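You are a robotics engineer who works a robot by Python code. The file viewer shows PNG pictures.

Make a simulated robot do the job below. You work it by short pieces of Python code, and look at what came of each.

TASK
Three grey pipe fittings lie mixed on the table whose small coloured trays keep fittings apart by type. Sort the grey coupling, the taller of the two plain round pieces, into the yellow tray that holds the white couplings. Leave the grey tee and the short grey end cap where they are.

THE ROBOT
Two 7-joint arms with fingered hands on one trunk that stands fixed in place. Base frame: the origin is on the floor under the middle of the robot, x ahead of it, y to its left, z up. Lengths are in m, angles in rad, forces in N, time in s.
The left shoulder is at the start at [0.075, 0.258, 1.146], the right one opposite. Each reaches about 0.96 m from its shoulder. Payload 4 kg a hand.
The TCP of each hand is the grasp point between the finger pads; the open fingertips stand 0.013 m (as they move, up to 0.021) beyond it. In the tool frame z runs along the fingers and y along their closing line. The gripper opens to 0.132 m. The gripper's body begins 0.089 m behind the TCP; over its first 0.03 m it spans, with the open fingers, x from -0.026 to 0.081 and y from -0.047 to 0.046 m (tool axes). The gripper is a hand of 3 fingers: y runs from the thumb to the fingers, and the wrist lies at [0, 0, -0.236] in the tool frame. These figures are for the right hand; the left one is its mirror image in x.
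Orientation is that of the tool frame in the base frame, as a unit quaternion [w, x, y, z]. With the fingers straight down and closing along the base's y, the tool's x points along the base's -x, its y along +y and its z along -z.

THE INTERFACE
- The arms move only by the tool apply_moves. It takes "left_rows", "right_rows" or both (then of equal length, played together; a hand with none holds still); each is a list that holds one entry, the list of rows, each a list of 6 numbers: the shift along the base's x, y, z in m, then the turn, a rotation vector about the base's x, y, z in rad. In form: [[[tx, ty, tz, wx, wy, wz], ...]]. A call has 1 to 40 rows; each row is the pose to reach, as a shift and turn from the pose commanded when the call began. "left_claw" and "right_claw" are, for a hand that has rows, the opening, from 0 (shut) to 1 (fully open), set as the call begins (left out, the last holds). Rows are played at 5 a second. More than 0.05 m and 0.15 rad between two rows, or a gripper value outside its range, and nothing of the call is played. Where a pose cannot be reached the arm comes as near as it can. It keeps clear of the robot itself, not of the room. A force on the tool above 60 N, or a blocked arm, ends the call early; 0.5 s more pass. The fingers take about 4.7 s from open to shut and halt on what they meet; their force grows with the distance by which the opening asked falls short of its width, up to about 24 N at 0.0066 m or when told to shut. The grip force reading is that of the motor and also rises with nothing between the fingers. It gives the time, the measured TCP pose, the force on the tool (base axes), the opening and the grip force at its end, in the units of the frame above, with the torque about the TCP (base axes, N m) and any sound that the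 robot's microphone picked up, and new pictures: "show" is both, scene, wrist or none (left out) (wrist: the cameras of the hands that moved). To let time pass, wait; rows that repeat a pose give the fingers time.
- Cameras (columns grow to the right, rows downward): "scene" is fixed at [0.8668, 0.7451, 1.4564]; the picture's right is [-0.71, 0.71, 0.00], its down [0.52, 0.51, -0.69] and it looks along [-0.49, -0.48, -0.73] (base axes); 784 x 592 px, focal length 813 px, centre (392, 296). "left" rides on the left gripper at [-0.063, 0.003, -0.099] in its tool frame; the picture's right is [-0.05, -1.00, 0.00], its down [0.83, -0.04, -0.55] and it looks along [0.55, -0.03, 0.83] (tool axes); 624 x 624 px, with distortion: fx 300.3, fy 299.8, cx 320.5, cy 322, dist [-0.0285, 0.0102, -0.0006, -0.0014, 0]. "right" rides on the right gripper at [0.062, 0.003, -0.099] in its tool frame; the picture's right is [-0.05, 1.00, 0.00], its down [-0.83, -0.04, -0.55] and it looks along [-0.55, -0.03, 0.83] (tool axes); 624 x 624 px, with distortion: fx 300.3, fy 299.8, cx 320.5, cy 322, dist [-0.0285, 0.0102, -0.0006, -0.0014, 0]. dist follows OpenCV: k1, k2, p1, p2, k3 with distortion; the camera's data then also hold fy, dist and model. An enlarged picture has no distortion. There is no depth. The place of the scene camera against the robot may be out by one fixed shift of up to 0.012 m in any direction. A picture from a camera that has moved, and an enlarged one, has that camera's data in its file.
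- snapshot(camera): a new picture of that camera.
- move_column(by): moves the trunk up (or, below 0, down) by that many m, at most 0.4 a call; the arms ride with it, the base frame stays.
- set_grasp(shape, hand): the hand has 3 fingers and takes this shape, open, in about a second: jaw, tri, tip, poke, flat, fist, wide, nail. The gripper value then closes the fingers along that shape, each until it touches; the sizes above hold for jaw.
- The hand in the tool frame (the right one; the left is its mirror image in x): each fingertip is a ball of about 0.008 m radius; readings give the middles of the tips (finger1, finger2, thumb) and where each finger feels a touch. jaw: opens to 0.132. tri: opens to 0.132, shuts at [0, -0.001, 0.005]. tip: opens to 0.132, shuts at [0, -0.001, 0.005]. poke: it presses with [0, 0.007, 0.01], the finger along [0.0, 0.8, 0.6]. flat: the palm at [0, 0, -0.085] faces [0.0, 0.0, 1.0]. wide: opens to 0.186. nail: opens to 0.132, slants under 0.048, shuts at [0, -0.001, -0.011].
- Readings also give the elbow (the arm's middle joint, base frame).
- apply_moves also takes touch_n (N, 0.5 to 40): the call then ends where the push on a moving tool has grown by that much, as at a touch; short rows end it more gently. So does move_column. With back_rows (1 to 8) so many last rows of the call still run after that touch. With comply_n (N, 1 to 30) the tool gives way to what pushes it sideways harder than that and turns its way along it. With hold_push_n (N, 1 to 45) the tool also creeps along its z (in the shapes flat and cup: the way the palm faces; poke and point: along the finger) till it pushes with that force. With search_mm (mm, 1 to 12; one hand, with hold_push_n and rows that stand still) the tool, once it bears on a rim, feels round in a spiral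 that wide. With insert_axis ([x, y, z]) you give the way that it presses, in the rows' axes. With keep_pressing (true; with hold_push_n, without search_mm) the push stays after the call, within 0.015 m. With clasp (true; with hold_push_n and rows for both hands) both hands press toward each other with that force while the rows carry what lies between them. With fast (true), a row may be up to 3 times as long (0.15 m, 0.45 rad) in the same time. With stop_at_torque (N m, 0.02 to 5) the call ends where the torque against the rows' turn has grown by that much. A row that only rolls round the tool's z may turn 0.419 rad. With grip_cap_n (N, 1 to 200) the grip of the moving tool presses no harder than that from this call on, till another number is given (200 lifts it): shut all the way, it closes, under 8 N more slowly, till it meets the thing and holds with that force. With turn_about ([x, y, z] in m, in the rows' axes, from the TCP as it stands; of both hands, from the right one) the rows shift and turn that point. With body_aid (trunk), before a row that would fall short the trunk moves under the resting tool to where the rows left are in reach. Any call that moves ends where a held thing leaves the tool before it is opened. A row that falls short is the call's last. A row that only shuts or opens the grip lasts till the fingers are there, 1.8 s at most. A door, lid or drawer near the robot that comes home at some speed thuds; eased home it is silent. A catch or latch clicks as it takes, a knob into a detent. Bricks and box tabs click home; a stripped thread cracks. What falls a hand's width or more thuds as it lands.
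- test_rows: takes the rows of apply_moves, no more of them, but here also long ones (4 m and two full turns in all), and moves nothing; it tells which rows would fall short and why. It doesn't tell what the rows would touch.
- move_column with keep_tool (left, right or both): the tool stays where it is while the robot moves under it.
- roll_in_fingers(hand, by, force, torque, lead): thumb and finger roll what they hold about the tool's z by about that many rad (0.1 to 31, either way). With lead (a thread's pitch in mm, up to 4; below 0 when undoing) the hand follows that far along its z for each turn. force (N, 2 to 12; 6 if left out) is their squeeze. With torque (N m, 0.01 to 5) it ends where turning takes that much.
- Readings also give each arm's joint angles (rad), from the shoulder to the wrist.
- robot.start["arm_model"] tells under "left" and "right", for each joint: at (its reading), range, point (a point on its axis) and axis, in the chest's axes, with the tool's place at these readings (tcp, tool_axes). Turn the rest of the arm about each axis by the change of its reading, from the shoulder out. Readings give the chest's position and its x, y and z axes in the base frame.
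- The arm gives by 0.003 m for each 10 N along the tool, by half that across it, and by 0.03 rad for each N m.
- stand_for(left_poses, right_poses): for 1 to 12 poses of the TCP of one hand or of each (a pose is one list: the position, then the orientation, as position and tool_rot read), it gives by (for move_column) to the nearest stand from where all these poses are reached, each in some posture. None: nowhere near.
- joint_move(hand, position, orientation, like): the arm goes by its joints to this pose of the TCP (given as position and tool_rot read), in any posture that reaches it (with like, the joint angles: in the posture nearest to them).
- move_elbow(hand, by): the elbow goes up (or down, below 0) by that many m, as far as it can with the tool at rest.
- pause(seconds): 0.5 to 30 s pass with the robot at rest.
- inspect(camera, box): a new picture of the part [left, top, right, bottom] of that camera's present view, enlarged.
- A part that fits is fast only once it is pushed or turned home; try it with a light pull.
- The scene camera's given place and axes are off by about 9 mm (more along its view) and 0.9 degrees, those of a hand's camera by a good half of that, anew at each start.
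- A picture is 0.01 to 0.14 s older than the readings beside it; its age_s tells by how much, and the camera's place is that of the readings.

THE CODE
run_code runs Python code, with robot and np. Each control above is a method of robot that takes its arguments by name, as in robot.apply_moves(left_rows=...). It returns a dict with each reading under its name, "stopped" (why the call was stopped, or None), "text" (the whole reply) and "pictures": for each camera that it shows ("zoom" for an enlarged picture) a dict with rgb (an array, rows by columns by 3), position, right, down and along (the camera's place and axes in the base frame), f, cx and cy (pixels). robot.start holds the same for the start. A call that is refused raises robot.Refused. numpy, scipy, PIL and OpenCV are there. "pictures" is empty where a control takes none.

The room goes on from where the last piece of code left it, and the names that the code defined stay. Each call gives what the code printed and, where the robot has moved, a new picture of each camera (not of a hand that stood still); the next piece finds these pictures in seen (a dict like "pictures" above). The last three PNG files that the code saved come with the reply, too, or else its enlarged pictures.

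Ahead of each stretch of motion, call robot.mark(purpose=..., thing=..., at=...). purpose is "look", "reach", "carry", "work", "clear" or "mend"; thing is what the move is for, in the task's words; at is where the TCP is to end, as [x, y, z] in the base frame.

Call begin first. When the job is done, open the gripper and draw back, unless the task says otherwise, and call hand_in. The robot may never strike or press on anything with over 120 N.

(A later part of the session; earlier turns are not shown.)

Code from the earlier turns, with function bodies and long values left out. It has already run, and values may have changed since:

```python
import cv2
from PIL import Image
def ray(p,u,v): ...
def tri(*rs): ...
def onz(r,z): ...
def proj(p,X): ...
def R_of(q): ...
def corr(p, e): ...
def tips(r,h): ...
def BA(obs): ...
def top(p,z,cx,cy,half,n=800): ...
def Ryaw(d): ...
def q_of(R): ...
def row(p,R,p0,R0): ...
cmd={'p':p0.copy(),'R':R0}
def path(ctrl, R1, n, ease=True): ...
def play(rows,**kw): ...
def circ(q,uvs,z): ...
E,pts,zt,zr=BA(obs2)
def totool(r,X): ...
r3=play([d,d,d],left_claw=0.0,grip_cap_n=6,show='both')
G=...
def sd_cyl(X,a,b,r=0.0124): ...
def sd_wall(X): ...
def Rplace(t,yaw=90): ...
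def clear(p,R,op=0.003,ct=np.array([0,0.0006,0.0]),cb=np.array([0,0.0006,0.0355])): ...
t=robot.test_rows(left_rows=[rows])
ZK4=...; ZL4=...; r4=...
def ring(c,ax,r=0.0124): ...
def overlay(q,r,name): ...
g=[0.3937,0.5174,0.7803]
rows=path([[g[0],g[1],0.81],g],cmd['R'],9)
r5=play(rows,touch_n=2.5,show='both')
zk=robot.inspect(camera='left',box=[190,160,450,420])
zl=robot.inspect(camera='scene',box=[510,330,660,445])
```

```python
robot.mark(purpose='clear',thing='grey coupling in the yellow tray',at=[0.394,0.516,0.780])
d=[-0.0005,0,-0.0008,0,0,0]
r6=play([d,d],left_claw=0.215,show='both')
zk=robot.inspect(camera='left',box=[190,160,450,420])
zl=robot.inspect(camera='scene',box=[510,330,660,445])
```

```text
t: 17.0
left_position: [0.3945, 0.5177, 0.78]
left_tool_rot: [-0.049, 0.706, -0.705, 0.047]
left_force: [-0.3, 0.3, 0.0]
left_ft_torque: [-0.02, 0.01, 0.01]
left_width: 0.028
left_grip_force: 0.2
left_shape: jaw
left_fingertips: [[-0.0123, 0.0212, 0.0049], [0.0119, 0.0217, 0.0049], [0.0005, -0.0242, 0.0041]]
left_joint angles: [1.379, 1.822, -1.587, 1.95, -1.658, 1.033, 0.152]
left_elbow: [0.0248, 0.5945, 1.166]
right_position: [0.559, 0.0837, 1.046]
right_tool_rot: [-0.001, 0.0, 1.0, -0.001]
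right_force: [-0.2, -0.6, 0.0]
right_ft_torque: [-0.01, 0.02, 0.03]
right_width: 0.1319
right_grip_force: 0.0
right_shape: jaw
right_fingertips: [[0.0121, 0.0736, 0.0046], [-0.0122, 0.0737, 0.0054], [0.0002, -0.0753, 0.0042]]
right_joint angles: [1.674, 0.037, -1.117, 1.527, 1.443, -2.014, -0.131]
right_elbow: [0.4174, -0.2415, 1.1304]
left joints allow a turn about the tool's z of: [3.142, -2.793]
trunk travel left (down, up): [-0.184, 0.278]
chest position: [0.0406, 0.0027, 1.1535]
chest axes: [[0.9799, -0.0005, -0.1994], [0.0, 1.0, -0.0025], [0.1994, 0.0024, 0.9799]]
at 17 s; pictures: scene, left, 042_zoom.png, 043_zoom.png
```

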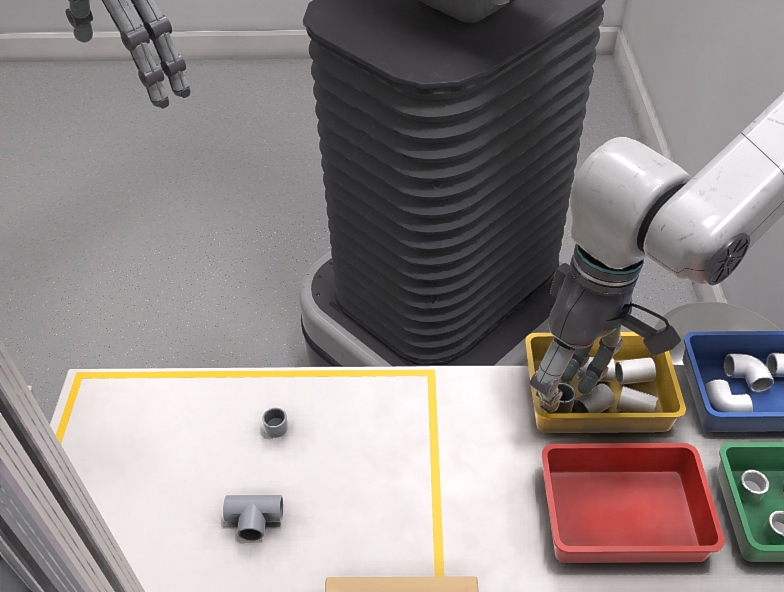

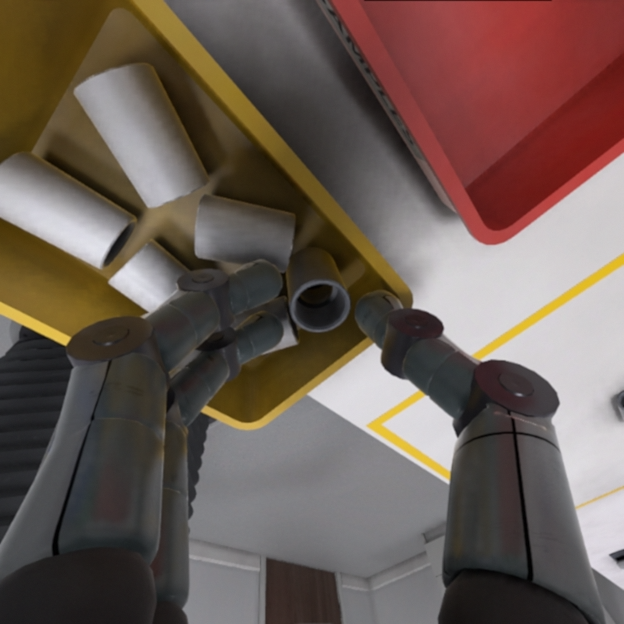

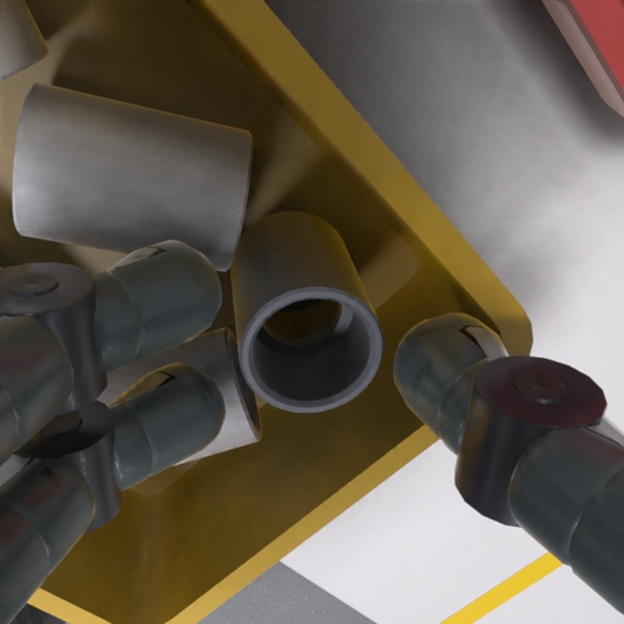

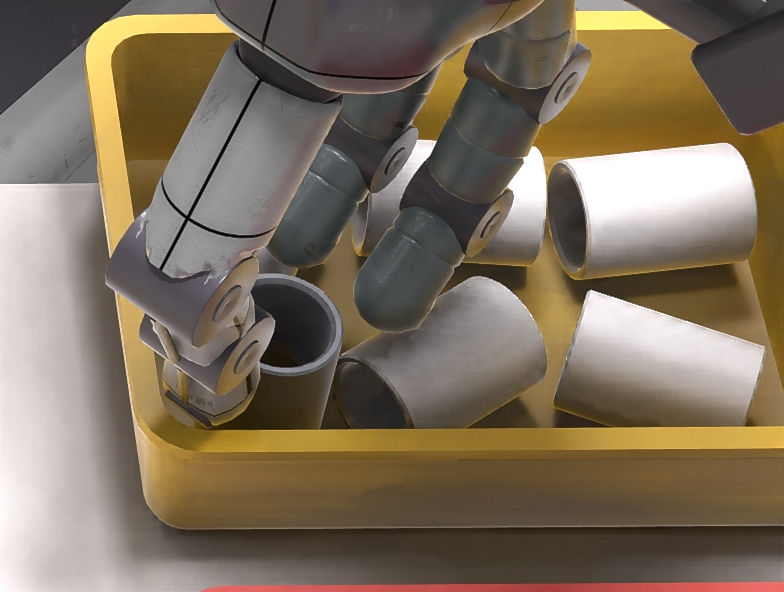

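```python
cmd['p']=np.array(r6['left_position'])
robot.mark(purpose='clear',thing='grey coupling in the yellow tray',at=[0.3945,0.5177,0.96])
r7=robot.apply_moves(left_rows=[[[0,0,z,0,0,0] for z in (0.006,0.017,0.032)]])
print(r7['stopped'],r7['left_position'])
if r7['stopped'] is None:
    cmd['p']=cmd['p']+[0,0,0.032]
    r8=play(path([[0.3945,0.5177,0.96]],cmd['R'],12),left_claw=1.0,show='both')
zl=robot.inspect(camera='scene',box=[510,310,700,450])
zm=robot.inspect(camera='scene',box=[150,390,320,560])
```

```text
None [0.3952, 0.517, 0.8121]
t: 20.9
left_position: [0.395, 0.518, 0.959]
left_tool_rot: [-0.049, 0.706, -0.705, 0.047]
left_force: [-0.7, 0.1, 0.3]
left_ft_torque: [-0.02, 0.02, -0.02]
left_width: 0.1316
left_grip_force: 0.1
left_shape: jaw
left_fingertips: [[-0.012, 0.0743, 0.0039], [0.0126, 0.0736, 0.005], [0.0002, -0.0758, 0.0036]]
left_joint angles: [1.553, 1.918, -1.272, 2.011, -1.484, 1.489, 0.108]
left_elbow: [-0.0088, 0.5885, 1.1737]
right_position: [0.559, 0.0836, 1.046]
right_tool_rot: [-0.001, 0.0, 1.0, -0.001]
right_force: [-0.1, 0.2, -0.8]
right_ft_torque: [0.0, 0.02, 0.0]
right_width: 0.1319
right_grip_force: 0.1
right_shape: jaw
right_fingertips: [[0.0121, 0.0736, 0.0046], [-0.0122, 0.0737, 0.0054], [0.0002, -0.0753, 0.0042]]
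right_joint angles: [1.674, 0.037, -1.117, 1.527, 1.443, -2.014, -0.133]
right_elbow: [0.4167, -0.2436, 1.129]
left joints allow a turn about the tool's z of: [2.967, -2.793]
trunk travel left (down, up): [-0.184, 0.278]
chest position: [0.04, 0.0035, 1.1523]
chest axes: [[0.98, -0.0005, -0.1988], [0.0, 1.0, -0.0024], [0.1988, 0.0024, 0.98]]
at 21 s; pictures: scene, left, 047_zoom.png, 048_zoom.png
```

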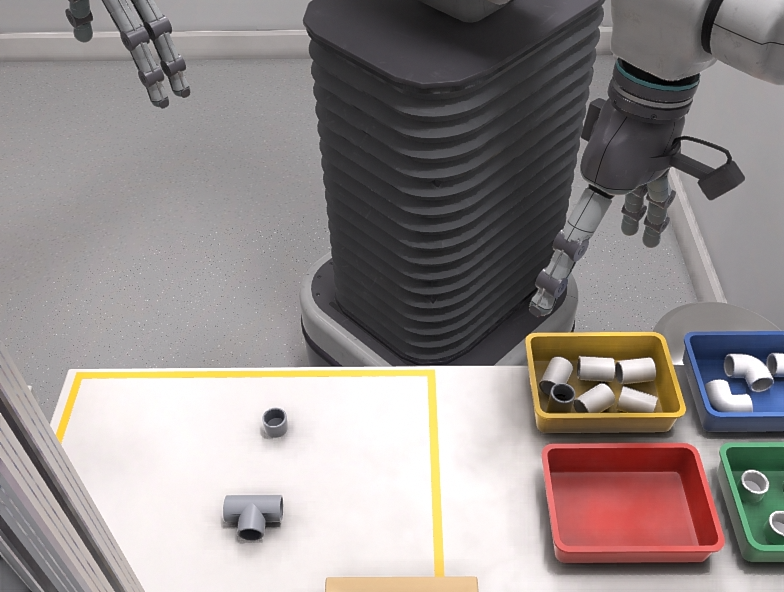

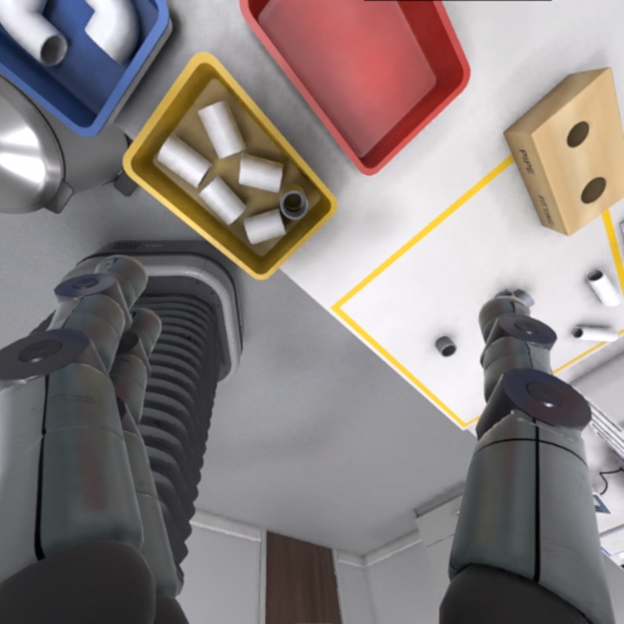

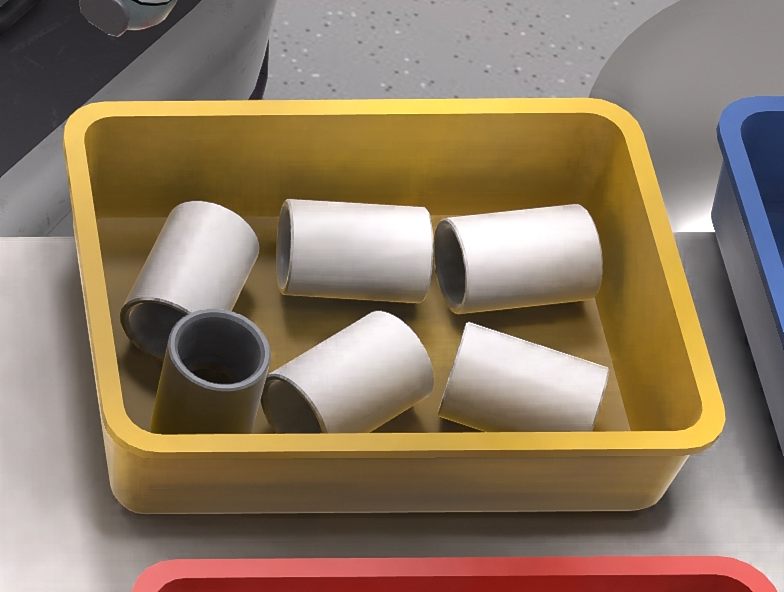

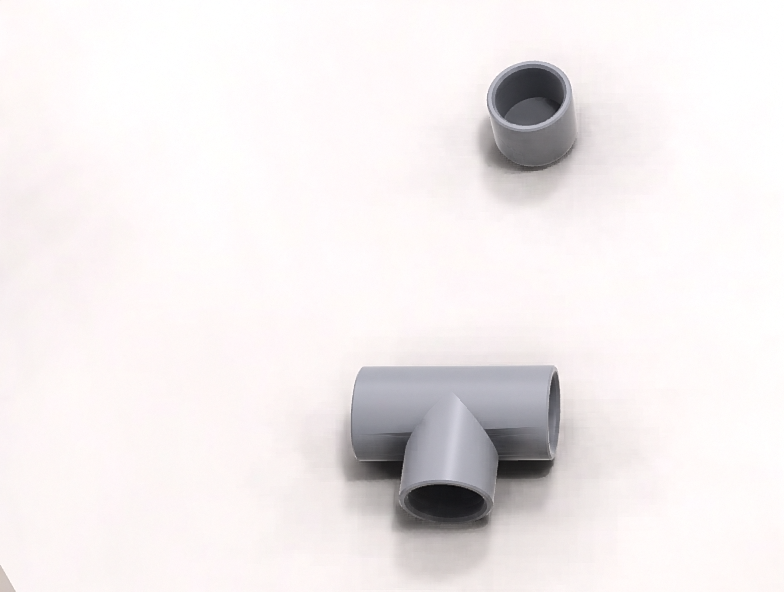

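Request:
hand_in()

```text
Handed in.
```

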